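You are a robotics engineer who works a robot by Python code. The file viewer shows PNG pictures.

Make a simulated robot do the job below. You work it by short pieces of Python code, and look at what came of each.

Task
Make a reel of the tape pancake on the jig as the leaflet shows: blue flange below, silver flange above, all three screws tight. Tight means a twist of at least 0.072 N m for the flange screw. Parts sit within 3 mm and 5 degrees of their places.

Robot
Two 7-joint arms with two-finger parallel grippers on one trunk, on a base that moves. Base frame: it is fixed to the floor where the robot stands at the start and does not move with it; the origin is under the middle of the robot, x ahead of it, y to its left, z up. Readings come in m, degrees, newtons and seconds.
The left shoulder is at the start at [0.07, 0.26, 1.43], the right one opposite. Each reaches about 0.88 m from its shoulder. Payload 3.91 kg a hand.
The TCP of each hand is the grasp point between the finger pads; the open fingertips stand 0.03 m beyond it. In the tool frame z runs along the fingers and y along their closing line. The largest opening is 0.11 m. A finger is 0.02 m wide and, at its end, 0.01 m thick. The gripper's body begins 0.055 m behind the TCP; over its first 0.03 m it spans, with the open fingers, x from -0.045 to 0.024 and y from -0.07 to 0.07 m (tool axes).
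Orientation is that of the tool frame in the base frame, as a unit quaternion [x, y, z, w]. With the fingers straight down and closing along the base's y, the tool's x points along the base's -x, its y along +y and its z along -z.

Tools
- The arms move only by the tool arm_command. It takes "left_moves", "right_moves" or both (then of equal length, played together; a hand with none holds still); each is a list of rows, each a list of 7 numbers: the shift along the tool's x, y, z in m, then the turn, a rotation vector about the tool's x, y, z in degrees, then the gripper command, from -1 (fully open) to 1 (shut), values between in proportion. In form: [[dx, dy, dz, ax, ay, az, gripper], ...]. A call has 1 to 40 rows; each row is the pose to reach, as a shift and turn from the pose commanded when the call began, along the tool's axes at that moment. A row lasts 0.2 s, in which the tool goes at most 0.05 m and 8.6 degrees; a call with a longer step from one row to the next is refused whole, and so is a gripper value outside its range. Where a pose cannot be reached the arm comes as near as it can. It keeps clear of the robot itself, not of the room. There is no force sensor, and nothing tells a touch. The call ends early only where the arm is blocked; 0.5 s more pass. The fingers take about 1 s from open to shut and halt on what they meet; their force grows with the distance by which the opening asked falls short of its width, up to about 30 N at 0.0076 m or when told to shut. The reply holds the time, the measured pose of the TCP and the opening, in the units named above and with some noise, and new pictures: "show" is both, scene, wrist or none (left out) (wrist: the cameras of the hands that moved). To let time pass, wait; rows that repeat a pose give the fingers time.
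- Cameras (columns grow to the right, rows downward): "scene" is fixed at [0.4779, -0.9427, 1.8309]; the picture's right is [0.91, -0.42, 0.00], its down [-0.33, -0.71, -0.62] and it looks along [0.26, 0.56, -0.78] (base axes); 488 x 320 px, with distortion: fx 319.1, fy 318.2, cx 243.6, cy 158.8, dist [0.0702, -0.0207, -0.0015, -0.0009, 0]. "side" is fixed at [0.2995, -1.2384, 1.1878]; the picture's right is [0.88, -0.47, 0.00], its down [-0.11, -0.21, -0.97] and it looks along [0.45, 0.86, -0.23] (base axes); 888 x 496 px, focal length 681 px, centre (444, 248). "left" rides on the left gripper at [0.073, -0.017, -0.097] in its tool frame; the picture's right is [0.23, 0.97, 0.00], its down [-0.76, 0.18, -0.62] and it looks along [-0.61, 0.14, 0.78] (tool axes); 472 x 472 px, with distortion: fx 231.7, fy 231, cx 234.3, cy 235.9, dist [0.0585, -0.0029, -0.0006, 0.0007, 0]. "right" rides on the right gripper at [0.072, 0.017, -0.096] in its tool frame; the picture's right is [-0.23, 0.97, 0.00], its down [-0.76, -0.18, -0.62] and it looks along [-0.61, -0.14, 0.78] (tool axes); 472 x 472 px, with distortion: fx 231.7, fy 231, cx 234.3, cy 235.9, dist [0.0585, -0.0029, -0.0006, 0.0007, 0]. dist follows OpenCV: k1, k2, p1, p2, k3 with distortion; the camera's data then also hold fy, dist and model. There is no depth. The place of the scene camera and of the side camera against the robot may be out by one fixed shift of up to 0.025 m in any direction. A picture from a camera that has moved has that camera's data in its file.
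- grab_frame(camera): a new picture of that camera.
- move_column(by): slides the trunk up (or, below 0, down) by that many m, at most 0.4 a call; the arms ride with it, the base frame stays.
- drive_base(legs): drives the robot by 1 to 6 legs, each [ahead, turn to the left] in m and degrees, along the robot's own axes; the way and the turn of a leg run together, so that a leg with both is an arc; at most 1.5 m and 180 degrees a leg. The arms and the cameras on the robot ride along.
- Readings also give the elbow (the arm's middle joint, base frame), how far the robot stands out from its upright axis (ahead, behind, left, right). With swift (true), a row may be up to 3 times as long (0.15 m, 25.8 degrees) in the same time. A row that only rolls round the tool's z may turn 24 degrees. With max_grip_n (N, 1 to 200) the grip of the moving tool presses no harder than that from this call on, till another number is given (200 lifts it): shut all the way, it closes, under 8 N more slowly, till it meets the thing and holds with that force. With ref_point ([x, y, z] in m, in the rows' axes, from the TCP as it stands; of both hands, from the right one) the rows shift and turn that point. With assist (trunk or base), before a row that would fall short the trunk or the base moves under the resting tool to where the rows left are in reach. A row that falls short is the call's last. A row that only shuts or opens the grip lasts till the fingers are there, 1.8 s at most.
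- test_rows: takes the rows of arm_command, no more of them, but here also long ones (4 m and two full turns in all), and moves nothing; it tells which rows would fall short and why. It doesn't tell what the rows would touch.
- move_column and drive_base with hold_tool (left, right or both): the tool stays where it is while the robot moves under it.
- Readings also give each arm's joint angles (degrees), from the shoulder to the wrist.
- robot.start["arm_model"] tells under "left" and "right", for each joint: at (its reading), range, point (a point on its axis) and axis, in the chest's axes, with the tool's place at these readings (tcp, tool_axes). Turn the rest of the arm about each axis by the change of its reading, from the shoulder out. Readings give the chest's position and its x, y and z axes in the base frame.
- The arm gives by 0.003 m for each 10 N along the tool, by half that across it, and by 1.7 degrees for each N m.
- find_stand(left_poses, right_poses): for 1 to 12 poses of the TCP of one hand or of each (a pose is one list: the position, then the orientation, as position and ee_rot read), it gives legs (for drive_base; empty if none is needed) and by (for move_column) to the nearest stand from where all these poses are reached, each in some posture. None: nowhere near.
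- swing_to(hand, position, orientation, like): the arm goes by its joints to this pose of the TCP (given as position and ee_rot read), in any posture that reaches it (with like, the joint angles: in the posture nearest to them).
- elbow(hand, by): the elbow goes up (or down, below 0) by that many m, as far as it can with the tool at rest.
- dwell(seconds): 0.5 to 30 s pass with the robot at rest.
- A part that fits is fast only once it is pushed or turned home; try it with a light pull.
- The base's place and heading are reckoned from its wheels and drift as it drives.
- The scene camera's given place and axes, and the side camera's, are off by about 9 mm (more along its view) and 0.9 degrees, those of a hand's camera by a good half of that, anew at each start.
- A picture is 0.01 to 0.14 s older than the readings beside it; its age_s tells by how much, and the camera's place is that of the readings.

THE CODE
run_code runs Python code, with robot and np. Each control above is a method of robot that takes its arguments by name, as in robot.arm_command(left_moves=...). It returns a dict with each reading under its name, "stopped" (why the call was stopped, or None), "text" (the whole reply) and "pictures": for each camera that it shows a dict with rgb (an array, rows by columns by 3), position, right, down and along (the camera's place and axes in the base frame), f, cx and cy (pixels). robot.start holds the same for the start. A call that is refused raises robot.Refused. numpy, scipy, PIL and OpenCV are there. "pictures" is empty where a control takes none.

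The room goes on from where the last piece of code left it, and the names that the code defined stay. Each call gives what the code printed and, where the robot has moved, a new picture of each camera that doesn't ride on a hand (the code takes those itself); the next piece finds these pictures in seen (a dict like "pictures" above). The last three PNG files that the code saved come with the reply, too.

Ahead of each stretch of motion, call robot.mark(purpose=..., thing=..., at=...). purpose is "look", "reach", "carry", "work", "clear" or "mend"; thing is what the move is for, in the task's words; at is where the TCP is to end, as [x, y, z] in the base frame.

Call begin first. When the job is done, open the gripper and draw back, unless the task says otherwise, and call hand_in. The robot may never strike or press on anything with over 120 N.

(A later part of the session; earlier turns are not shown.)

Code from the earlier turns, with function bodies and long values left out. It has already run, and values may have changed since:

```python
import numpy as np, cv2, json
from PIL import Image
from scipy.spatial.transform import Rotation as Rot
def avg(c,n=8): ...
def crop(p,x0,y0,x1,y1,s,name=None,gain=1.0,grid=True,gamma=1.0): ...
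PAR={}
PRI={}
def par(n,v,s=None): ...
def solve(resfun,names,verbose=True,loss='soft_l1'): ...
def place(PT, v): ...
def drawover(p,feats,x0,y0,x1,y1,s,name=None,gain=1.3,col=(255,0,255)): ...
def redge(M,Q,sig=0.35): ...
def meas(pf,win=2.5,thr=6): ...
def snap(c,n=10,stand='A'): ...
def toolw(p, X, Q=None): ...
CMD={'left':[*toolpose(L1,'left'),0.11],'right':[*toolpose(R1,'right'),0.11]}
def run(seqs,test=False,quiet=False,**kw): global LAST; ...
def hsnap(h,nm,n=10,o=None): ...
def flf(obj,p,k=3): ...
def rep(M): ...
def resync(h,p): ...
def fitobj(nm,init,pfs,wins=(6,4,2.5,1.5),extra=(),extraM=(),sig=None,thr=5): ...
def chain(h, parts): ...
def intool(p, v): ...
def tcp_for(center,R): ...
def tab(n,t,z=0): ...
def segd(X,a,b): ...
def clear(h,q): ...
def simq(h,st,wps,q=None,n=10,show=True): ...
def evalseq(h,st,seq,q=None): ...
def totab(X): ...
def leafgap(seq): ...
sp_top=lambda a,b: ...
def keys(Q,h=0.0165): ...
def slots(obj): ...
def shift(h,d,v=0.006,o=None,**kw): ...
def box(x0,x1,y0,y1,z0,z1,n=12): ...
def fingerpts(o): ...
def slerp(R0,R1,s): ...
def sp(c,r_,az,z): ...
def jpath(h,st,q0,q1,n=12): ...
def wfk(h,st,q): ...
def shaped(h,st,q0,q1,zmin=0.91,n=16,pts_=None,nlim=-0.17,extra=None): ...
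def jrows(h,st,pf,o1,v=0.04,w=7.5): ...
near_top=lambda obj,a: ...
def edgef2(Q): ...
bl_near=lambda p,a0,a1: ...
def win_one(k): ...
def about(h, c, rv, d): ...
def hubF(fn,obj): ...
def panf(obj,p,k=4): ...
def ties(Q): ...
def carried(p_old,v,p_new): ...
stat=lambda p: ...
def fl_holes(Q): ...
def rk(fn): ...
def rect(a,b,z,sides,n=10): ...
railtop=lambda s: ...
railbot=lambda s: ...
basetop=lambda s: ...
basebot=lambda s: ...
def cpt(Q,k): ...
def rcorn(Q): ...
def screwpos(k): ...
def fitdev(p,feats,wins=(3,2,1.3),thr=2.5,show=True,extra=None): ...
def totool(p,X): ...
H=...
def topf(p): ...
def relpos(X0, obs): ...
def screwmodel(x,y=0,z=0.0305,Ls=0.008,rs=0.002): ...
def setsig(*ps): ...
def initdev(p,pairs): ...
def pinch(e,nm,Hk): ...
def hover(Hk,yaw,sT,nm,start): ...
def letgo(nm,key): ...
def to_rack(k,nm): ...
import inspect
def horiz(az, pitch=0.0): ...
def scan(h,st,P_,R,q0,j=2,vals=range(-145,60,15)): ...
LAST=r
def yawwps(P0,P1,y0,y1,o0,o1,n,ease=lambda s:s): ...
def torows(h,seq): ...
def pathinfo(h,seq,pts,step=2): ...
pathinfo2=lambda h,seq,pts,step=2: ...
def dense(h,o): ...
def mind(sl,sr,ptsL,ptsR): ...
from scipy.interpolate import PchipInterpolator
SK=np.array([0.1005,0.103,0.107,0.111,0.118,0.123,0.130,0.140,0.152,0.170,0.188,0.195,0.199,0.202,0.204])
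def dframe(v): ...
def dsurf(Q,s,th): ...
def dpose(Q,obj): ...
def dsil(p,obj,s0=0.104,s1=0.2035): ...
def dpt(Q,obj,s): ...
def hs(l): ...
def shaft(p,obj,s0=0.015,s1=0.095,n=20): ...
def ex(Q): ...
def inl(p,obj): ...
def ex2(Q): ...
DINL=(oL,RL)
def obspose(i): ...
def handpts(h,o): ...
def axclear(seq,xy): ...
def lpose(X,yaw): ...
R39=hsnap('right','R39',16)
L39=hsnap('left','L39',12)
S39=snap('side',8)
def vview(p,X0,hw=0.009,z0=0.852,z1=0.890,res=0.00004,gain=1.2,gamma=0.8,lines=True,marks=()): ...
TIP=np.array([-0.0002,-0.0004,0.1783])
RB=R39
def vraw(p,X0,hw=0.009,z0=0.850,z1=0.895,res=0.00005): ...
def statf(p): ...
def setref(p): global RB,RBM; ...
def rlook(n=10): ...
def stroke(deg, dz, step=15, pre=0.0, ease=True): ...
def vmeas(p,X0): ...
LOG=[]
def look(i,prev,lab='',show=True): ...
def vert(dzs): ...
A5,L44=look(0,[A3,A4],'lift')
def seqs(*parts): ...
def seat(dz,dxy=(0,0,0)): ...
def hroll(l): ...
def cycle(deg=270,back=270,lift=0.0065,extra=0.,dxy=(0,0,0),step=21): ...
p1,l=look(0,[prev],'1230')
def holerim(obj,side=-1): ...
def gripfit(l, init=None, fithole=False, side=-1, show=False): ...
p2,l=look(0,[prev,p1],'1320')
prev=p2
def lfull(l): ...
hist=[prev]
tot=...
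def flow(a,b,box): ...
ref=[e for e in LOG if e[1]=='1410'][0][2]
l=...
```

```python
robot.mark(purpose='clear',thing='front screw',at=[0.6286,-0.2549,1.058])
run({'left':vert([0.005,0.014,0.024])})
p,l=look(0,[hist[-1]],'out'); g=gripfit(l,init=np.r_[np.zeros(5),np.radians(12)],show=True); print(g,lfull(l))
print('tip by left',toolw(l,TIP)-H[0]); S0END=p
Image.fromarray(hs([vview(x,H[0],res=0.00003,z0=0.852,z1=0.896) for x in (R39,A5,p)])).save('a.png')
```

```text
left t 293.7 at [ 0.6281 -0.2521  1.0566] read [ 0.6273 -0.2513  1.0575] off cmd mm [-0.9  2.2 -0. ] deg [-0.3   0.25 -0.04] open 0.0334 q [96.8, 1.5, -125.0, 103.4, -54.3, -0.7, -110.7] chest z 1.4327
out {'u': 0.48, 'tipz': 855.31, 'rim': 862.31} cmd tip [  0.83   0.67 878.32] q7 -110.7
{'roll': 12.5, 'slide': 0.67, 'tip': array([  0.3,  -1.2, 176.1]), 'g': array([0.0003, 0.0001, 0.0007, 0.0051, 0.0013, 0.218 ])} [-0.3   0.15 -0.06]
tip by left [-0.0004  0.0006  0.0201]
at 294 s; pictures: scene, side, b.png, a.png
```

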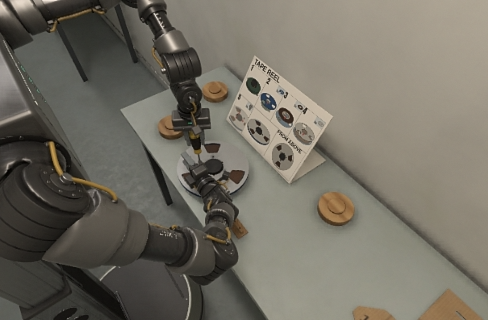

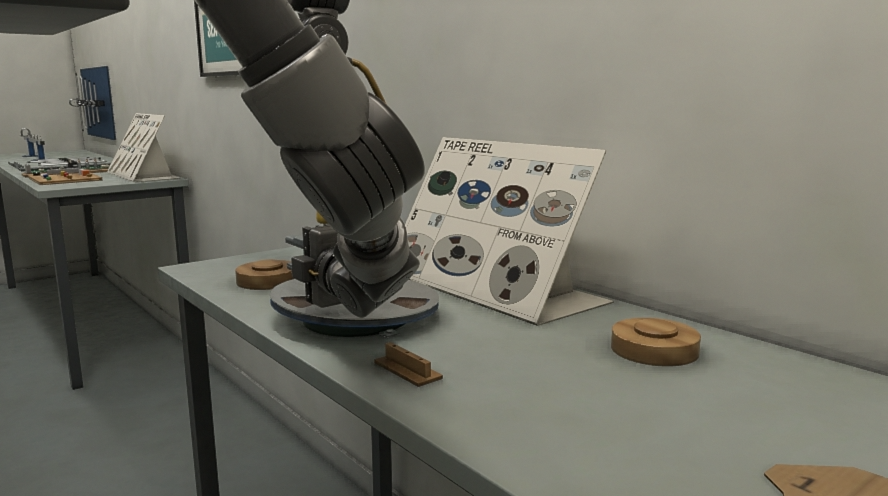

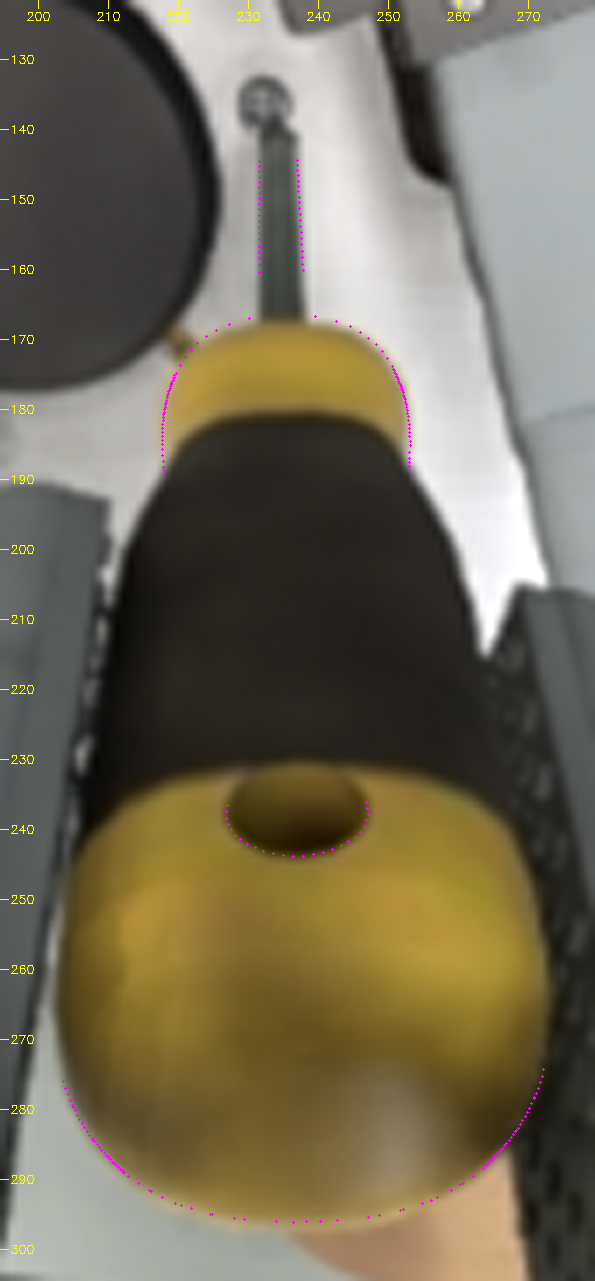

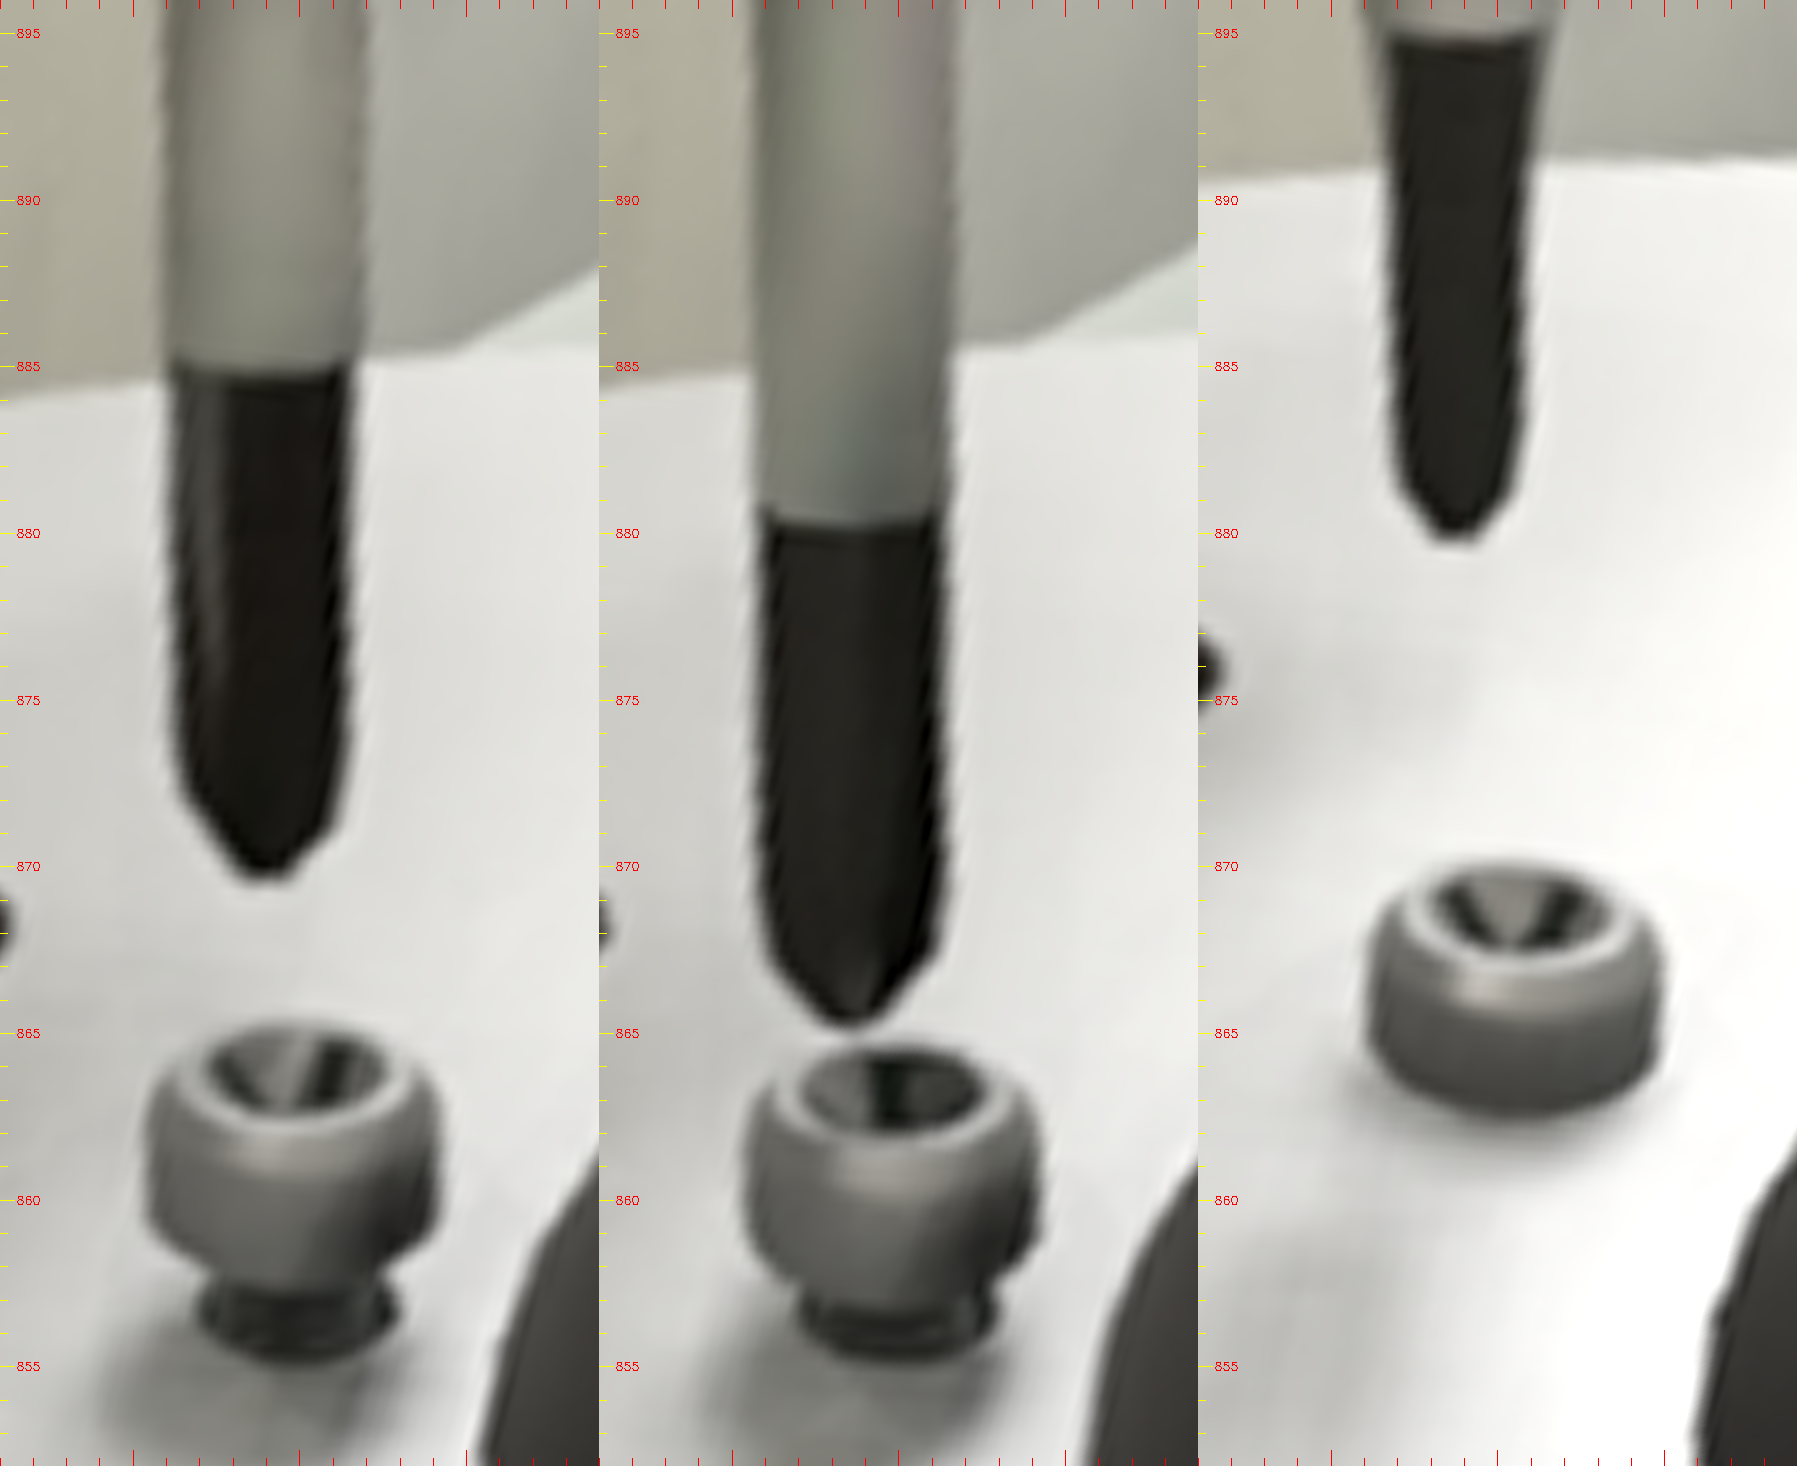

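```python
S50=snap('side',16); C50=snap('scene',12); R50=dict(RB); R50['rgb']=avg('right',10)['rgb']; R50.pop('spl',None)
a=crop(S39,255,265,455,350,8,gain=1.5); b=crop(S50,255,265,455,350,8,gain=1.5); Image.fromarray(np.vstack([a,b])).save('a.png')
Image.fromarray(hs([crop(hist[-1],270,0,472,310,4),crop(R50,270,0,472,310,4)])).save('b.png')
L50=hsnap('left','L50',12); setsig(L50); crop(L50,40,0,340,260,6,'c.png',gain=1.2)
print(p['shift'])
```

```text
[-1.84  1.23 -0.39 -0.19 -0.43  0.06]
at 294 s; pictures: a.png, b.png, c.png
```

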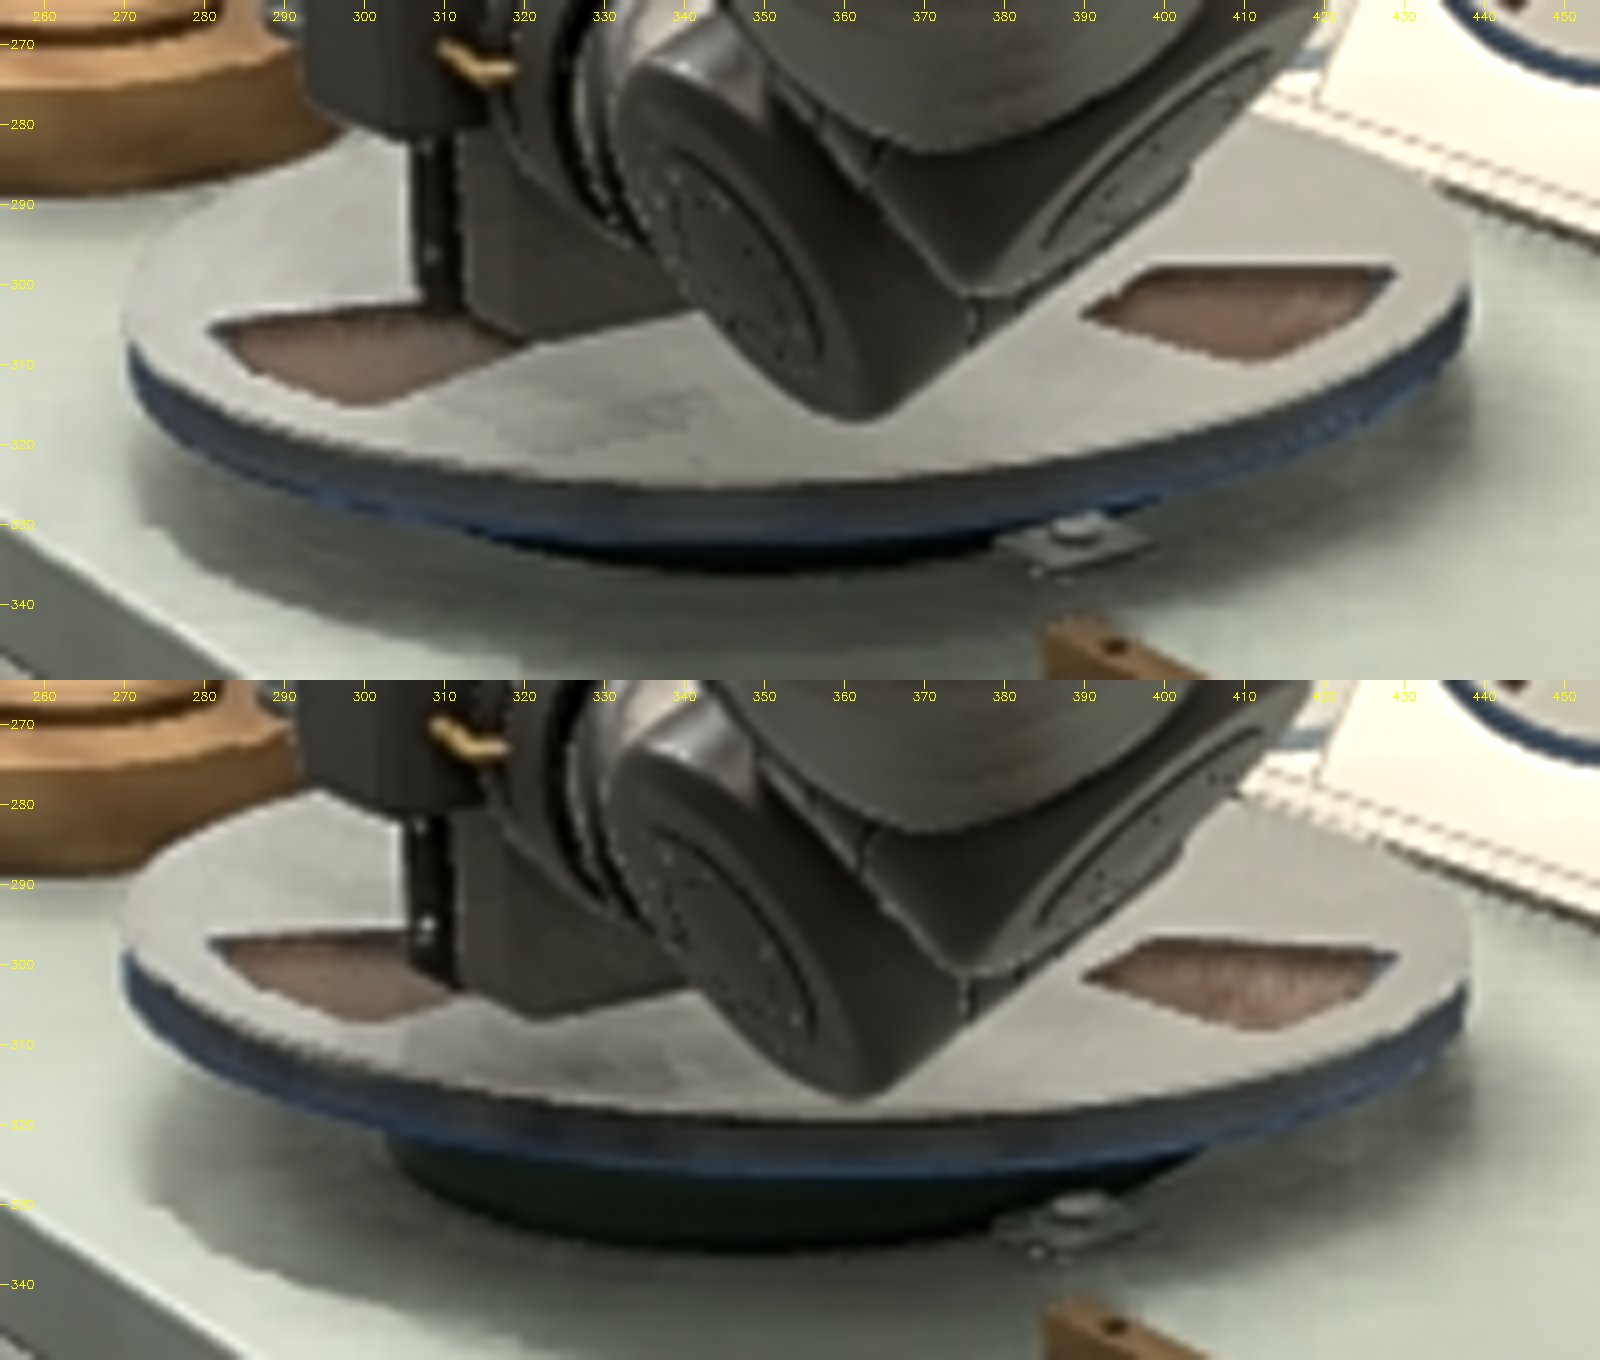

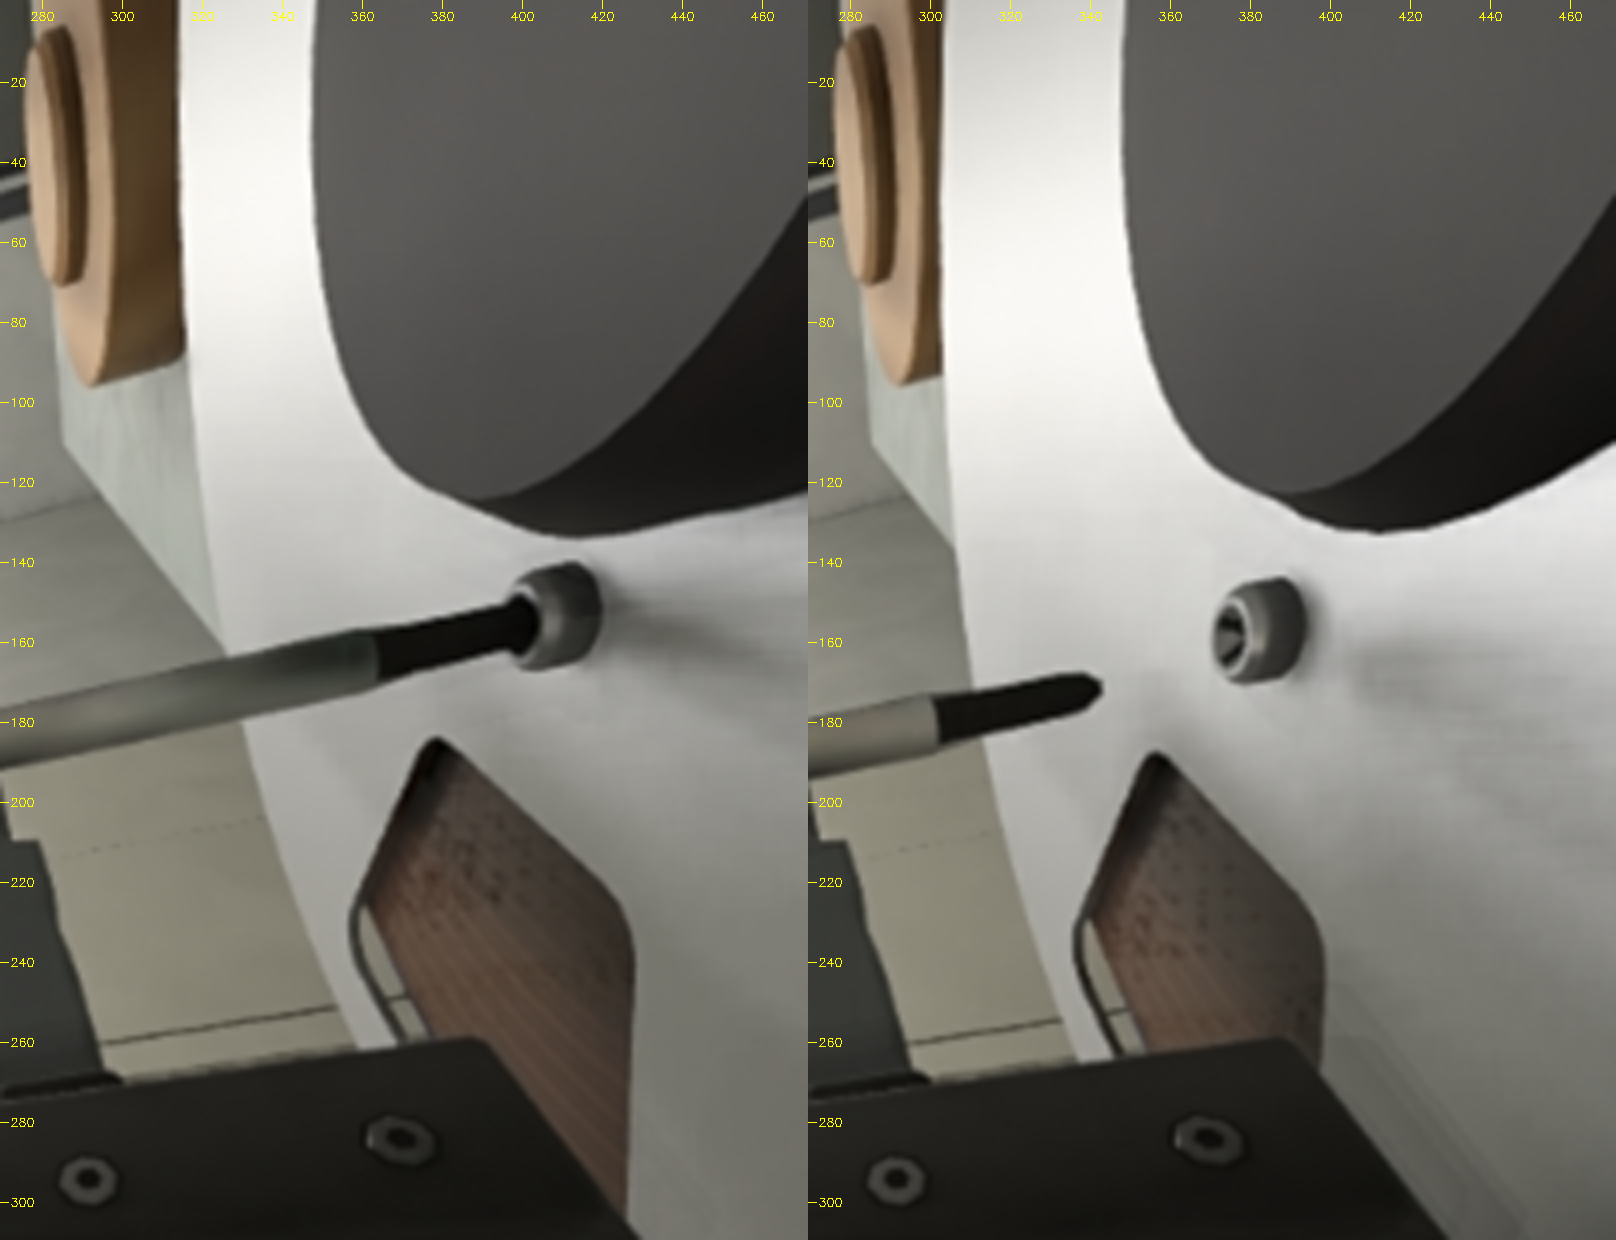

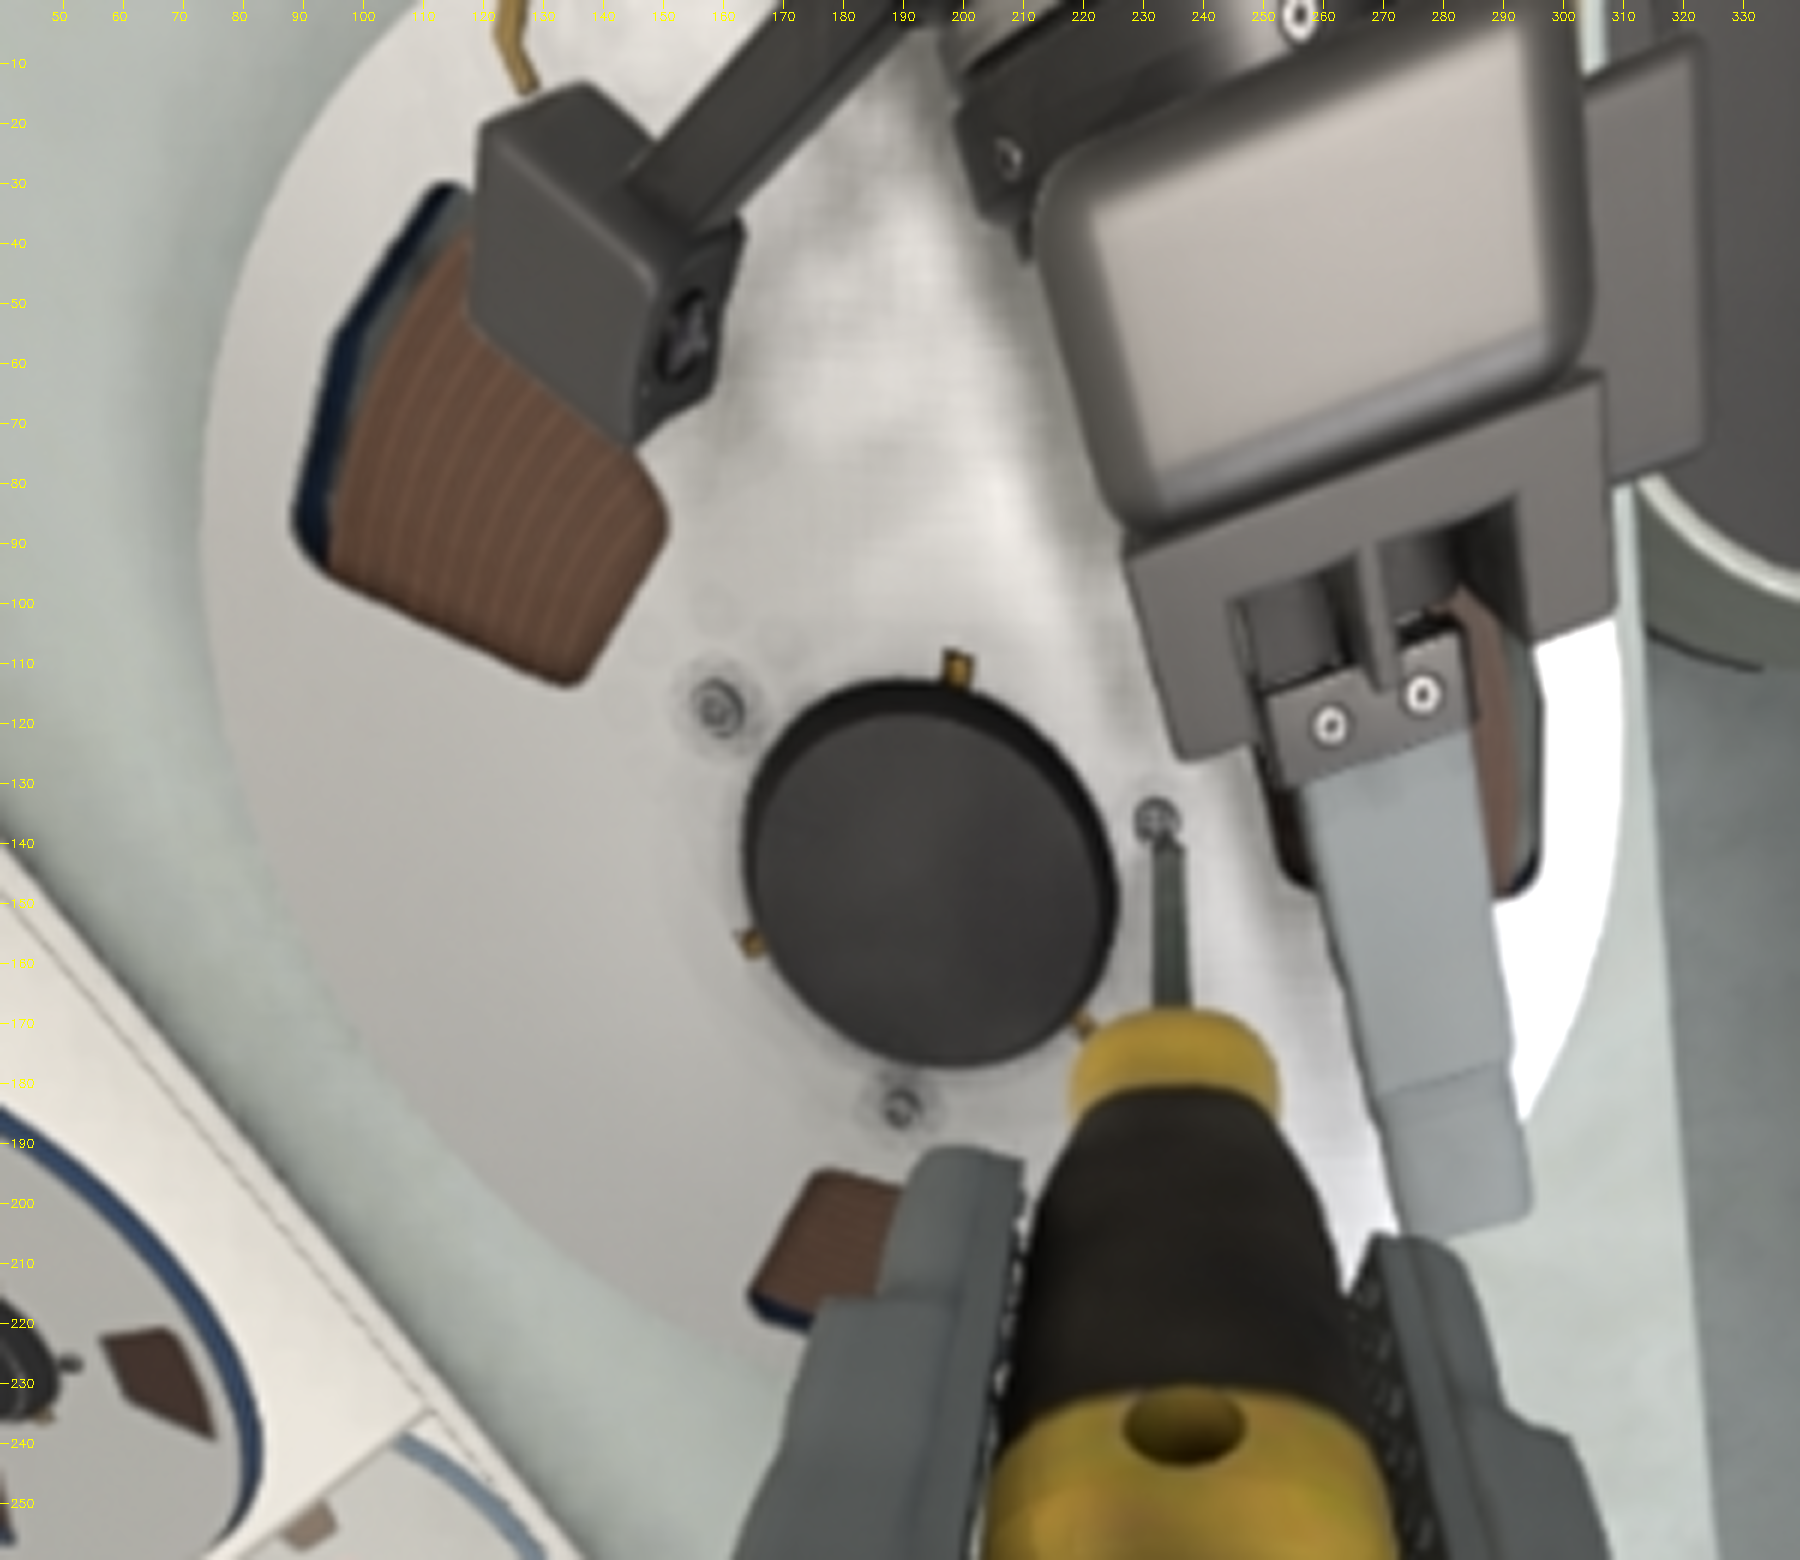

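```python
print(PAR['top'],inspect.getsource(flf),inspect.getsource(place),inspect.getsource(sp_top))
R50['dev']='R50'; par('d_R50',PAR['d_'+S0END['dev']]*0+PAR['d_'+hist[-1]['dev']],[.001]*3+[.001]*3)
v=PAR['top'].copy()
par('topB',np.r_[v[:2],v[2]+0.006,v[3],0,0] if len(v)==4 else v+[0,0,0.006,0,0,0],[.001,.001,.005,.01,.1,.1])
PAR['topB'][4:6]=np.radians(2.7)*np.array([-0.19,0.98])
for w in (6,4,2.5,1.5):
    M=meas([(R50,flf('topB',R50,2)+[sp_top(0,360)]),(L50,flf('topB',L50,2)+[sp_top(0,360)]),(S50,flf('topB',S50,2))],w,4)
    solve(lambda Q:redge(M,Q,0.5),['topB','d_R50','d_L50'],verbose=(w==1.5),loss='cauchy')
rep(M); vb=PAR['topB']; print('tilt deg',np.degrees(vb[4:6]),'rise',vb[2]-v[2])
Image.fromarray(hs([drawover(R50,flf('topB',R50,2)+[sp_top(0,360)],280,0,472,310,3),drawover(L50,flf('topB',L50,2)+[sp_top(0,360)],60,0,330,240,4)])).save('a.png')
drawover(S50,flf('topB',S50,2),255,265,455,350,8,'b.png');
```

```text
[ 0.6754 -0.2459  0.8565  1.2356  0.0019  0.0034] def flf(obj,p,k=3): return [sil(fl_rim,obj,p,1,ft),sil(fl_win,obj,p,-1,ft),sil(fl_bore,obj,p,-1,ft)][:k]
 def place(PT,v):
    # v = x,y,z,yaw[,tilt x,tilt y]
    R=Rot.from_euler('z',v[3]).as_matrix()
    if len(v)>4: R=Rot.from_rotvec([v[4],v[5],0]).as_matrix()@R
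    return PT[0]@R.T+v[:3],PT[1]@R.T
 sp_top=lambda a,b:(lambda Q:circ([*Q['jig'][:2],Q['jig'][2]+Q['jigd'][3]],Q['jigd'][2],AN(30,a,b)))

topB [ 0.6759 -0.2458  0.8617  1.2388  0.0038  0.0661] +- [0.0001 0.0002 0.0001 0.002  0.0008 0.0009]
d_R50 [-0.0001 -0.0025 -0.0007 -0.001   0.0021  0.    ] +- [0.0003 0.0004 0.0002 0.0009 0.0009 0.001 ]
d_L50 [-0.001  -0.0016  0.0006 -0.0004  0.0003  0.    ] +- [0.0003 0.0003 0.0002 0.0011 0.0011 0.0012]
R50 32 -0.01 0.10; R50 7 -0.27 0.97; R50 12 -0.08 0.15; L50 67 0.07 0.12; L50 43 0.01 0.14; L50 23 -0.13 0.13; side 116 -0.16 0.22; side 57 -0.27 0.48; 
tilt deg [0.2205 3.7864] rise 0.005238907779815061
at 294 s; pictures: a.png, b.png
```

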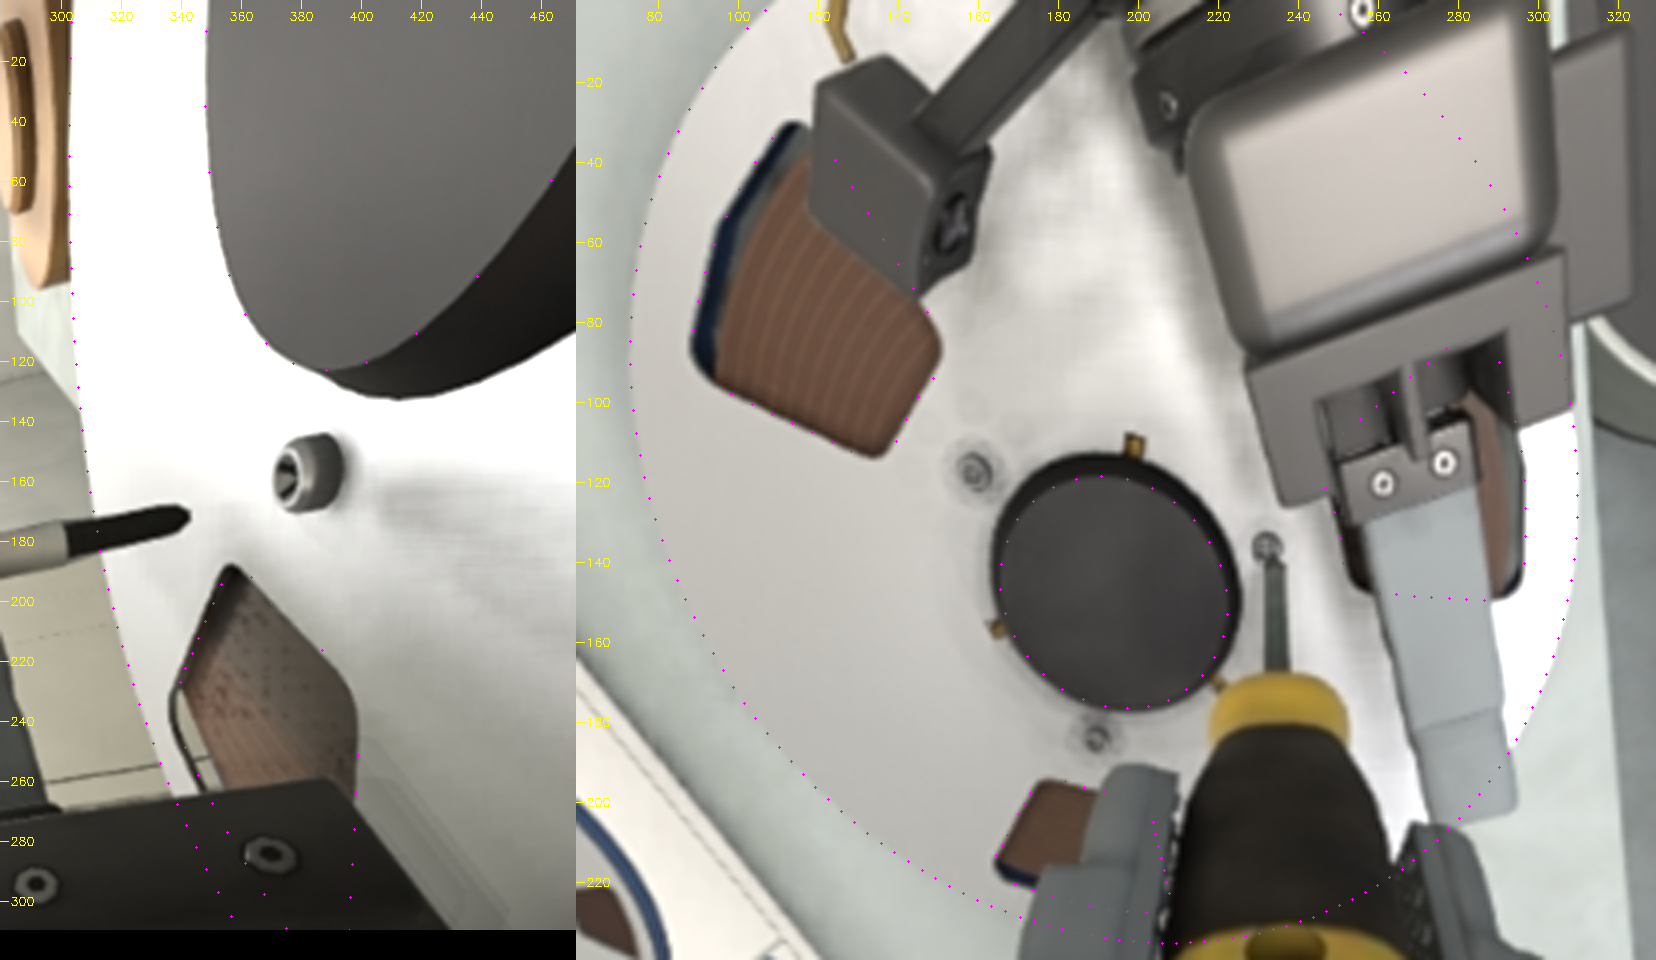

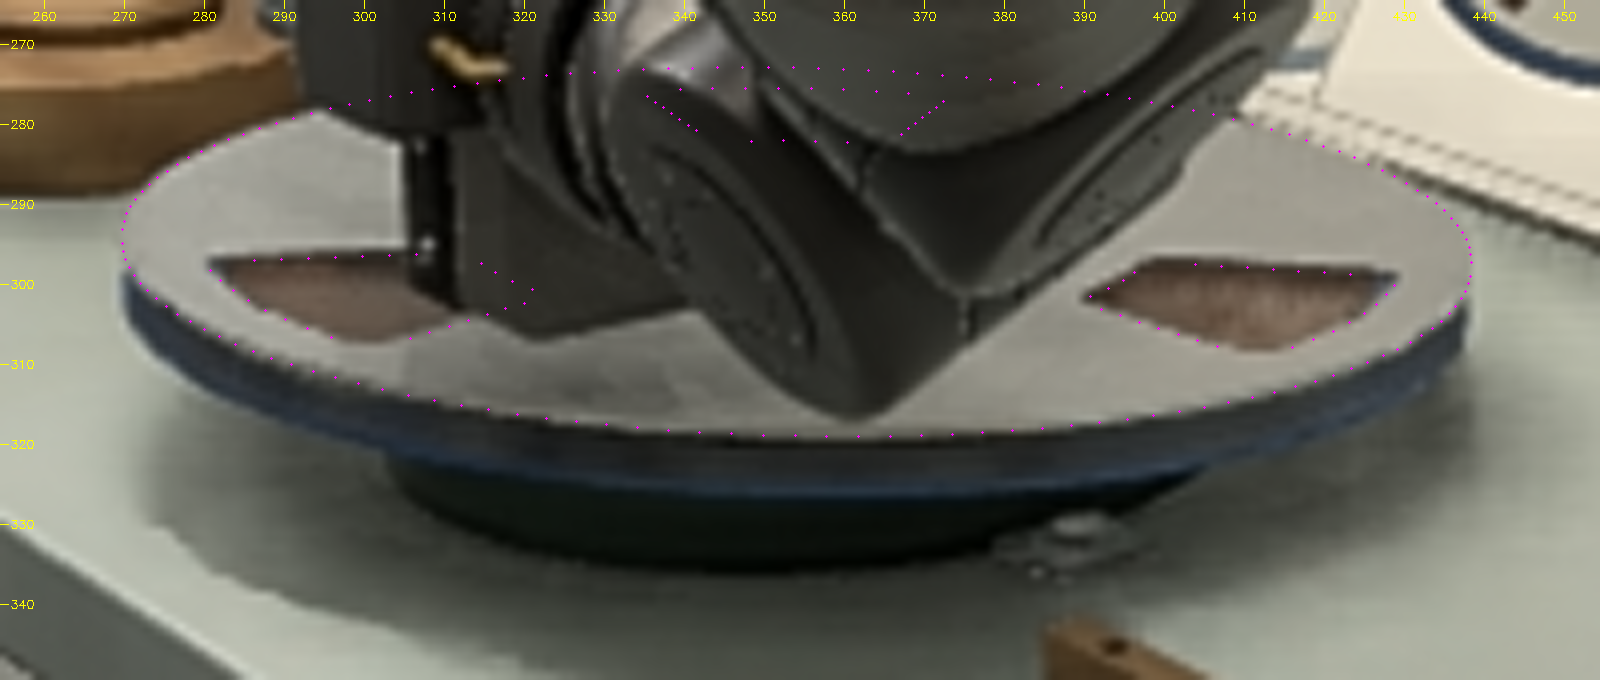

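```python
def flocal(X,v): 
    R=Rot.from_rotvec([v[4],v[5],0]).as_matrix()@Rot.from_euler('z',v[3]).as_matrix(); return (X-v[:3])@R
def fworld(x,v): return place((np.atleast_2d(x),np.atleast_2d(x)),v)[0][0]
x0=flocal(H[0]+[0,0,0.001],PAR['top']); XB=fworld(x0,PAR['topB']); print('seat point now',XB,XB-H[0])
g=gripfit(L50,init=np.r_[np.zeros(5),np.radians(12)]); tipL=toolw(L50,g['tip']/1e3+[0,0,0.0015]); print('tip by left',tipL,g)
# tip by the right camera
Xr=np.r_[XB[:2],0]; 
Image.fromarray(vview(R50,XB,res=0.00003,z0=0.856,z1=0.896,marks=[tipL,XB+[0,0,0.003]])).save('a.png')
print(CMD['left'][0]+CMD['left'][1]@TIP)
```

```text
seat point now [ 0.6293 -0.2549  0.8656] [ 0.0007 -0.      0.0091]
tip by left [ 0.6273 -0.2553  0.8796] {'roll': 12.5, 'slide': 0.66, 'tip': array([  0.3,  -1.2, 176.1]), 'g': array([0.0003, 0.0001, 0.0007, 0.0051, 0.0012, 0.2185])}
[ 0.6294 -0.2542  0.8783]
at 294 s; pictures: a.png
```

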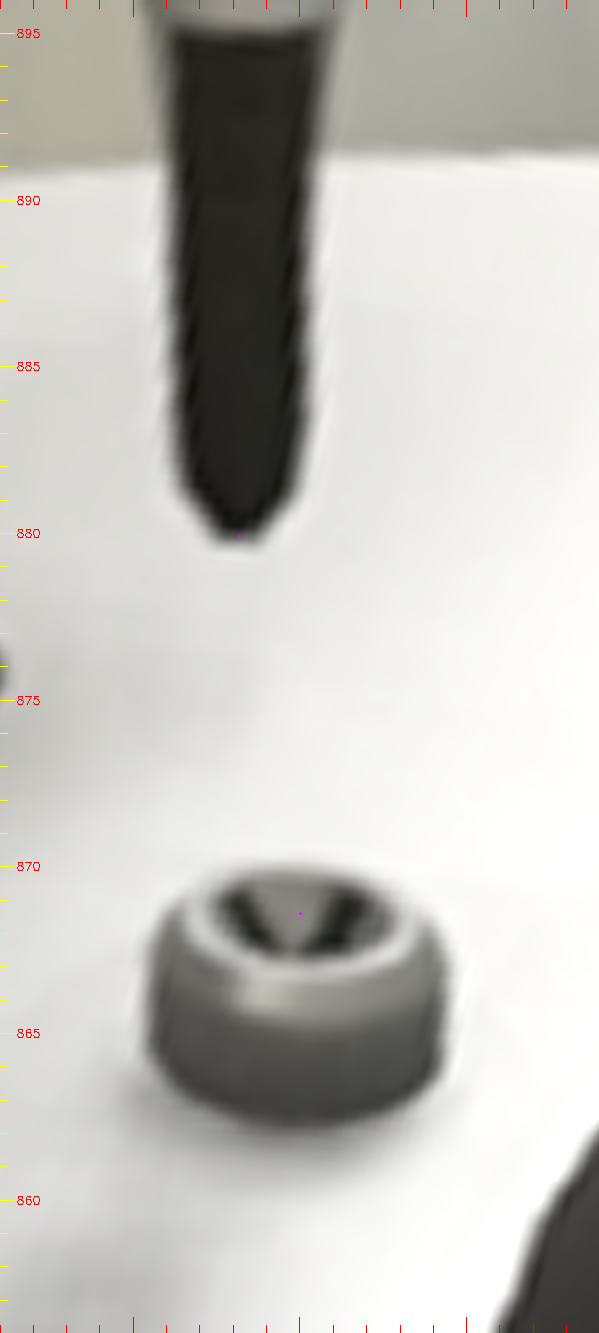

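```python
robot.mark(purpose='mend',thing='reel',at=[0.6286,-0.2549,1.035])
P0,R0,_=CMD['left']; d=np.array([0.0012,-0.0004,0])
run({'left':[(P0+d*s+[0,0,-z],R0,0.) for s,z in((0.6,0.004),(1,0.008),(1,0.0108))]})
def both(nm):
    r_=dict(RB); r_['rgb']=avg('right',10)['rgb']; r_.pop('spl',None); r_['dev']='R'+nm; par('d_R'+nm,PAR['d_R50'],[.001]*3+[.0006]*3)
    l_=hsnap('left','L'+nm,10); setsig(l_); return r_,l_
R51,L51=both('51')
for w in (3,1.5):
    M=meas([(R51,flf('topB',R51,2)+[sp_top(0,360)]),(L51,flf('topB',L51,2)+[sp_top(0,360)])],w,4)
    solve(lambda Q:redge(M,Q,0.5),['d_R51','d_L51'],verbose=False,loss='cauchy')
TIP2=np.array([0.0003,-0.0012,0.1776]); tipL=toolw(L51,TIP2); print(tipL,tipL-XB)
Image.fromarray(hs([vview(R51,XB,res=0.00004,z0=0.856,z1=0.89,marks=[tipL,XB+[0,0,0.003]]),crop(L51,220,122,250,162,20,gain=1.2)])).save('a.png')
```

```text
left t 294.6 at [ 0.6291 -0.2532  1.0474] read [ 0.6293 -0.2539  1.0475] off cmd mm [-1.1  1.5  1.6] deg [-0.39  0.25 -0.1 ] open 0.0334 q [95.5, 1.0, -125.6, 101.9, -53.9, -1.2, -111.6] chest z 1.4326
[ 0.6296 -0.2556  0.8689] [ 0.0003 -0.0007  0.0033]
at 295 s; pictures: scene, side, a.png
```

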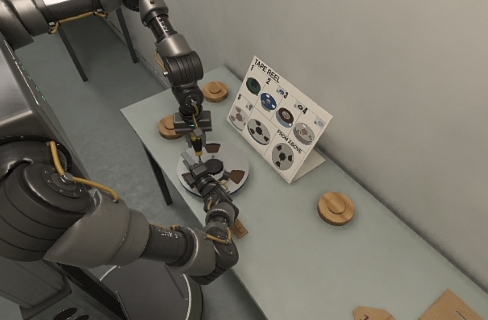

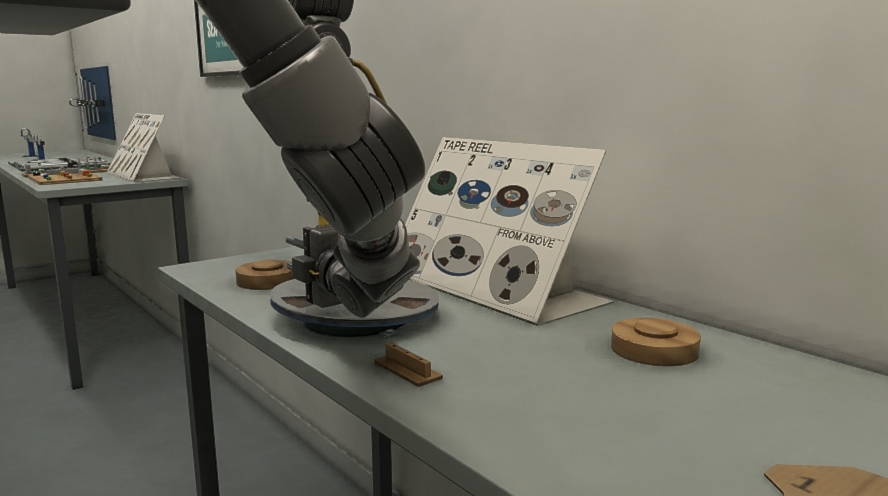

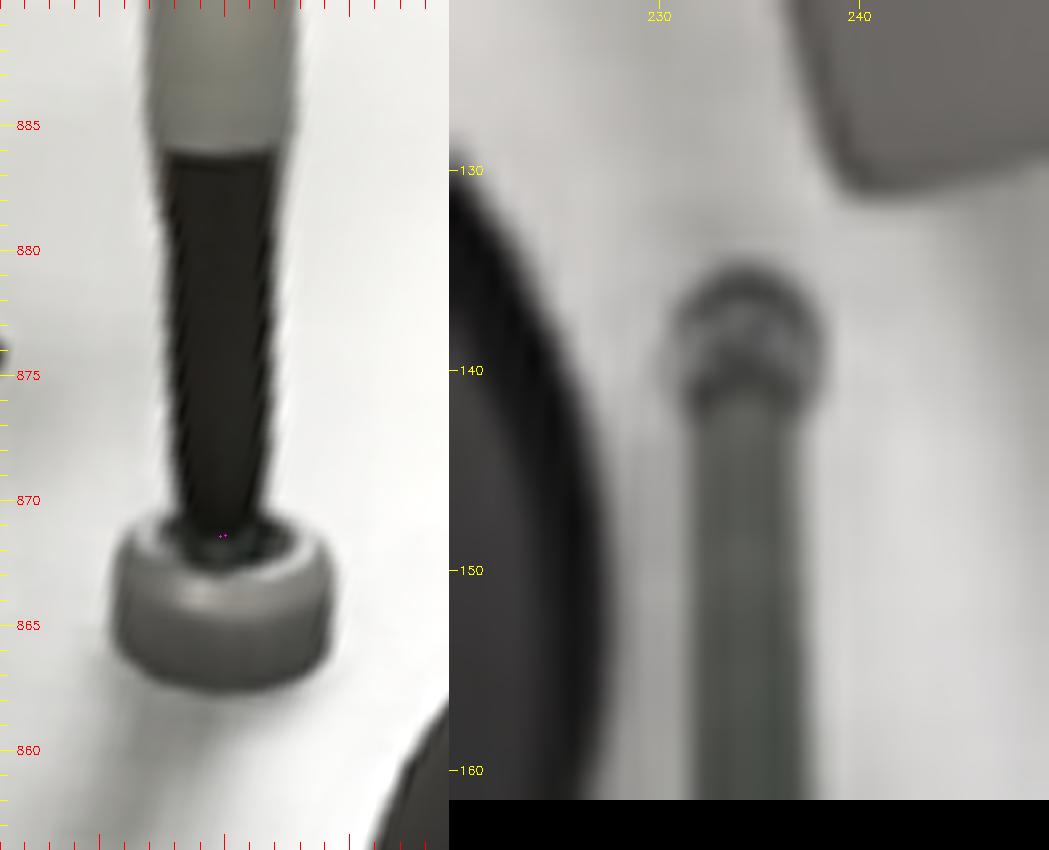

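```python
P0,R0,_=CMD['left']; d=np.array([-0.0004,0.0004,0])
run({'left':[(P0+d*s+[0,0,-z],R0,0.) for s,z in((0.5,0.002),(1,0.0035),(1,0.0048),(1,0.006))]})
R52,L52=both('52'); S52=snap('side',8)
Image.fromarray(hs([vview(R51,XB,res=0.00004,z0=0.852,z1=0.89),vview(R52,XB,res=0.00004,z0=0.852,z1=0.89),crop(L52,195,122,280,300,5,gain=1.2)])).save('a.png')
a=crop(S39,255,265,455,350,6,gain=1.5); b=crop(S52,255,265,455,350,6,gain=1.5); Image.fromarray(np.vstack([a,b])).save('b.png')
```

```text
left t 295.8 at [ 0.6306 -0.2539  1.0405] read [ 0.6305 -0.2543  1.0409] off cmd mm [0.9 0.4 0.7] deg [-0.28  0.28 -0.02] open 0.0334 q [94.7, 0.9, -125.9, 101.1, -53.6, -1.6, -112.0] chest z 1.4326
at 296 s; pictures: scene, side, a.png, b.png
```

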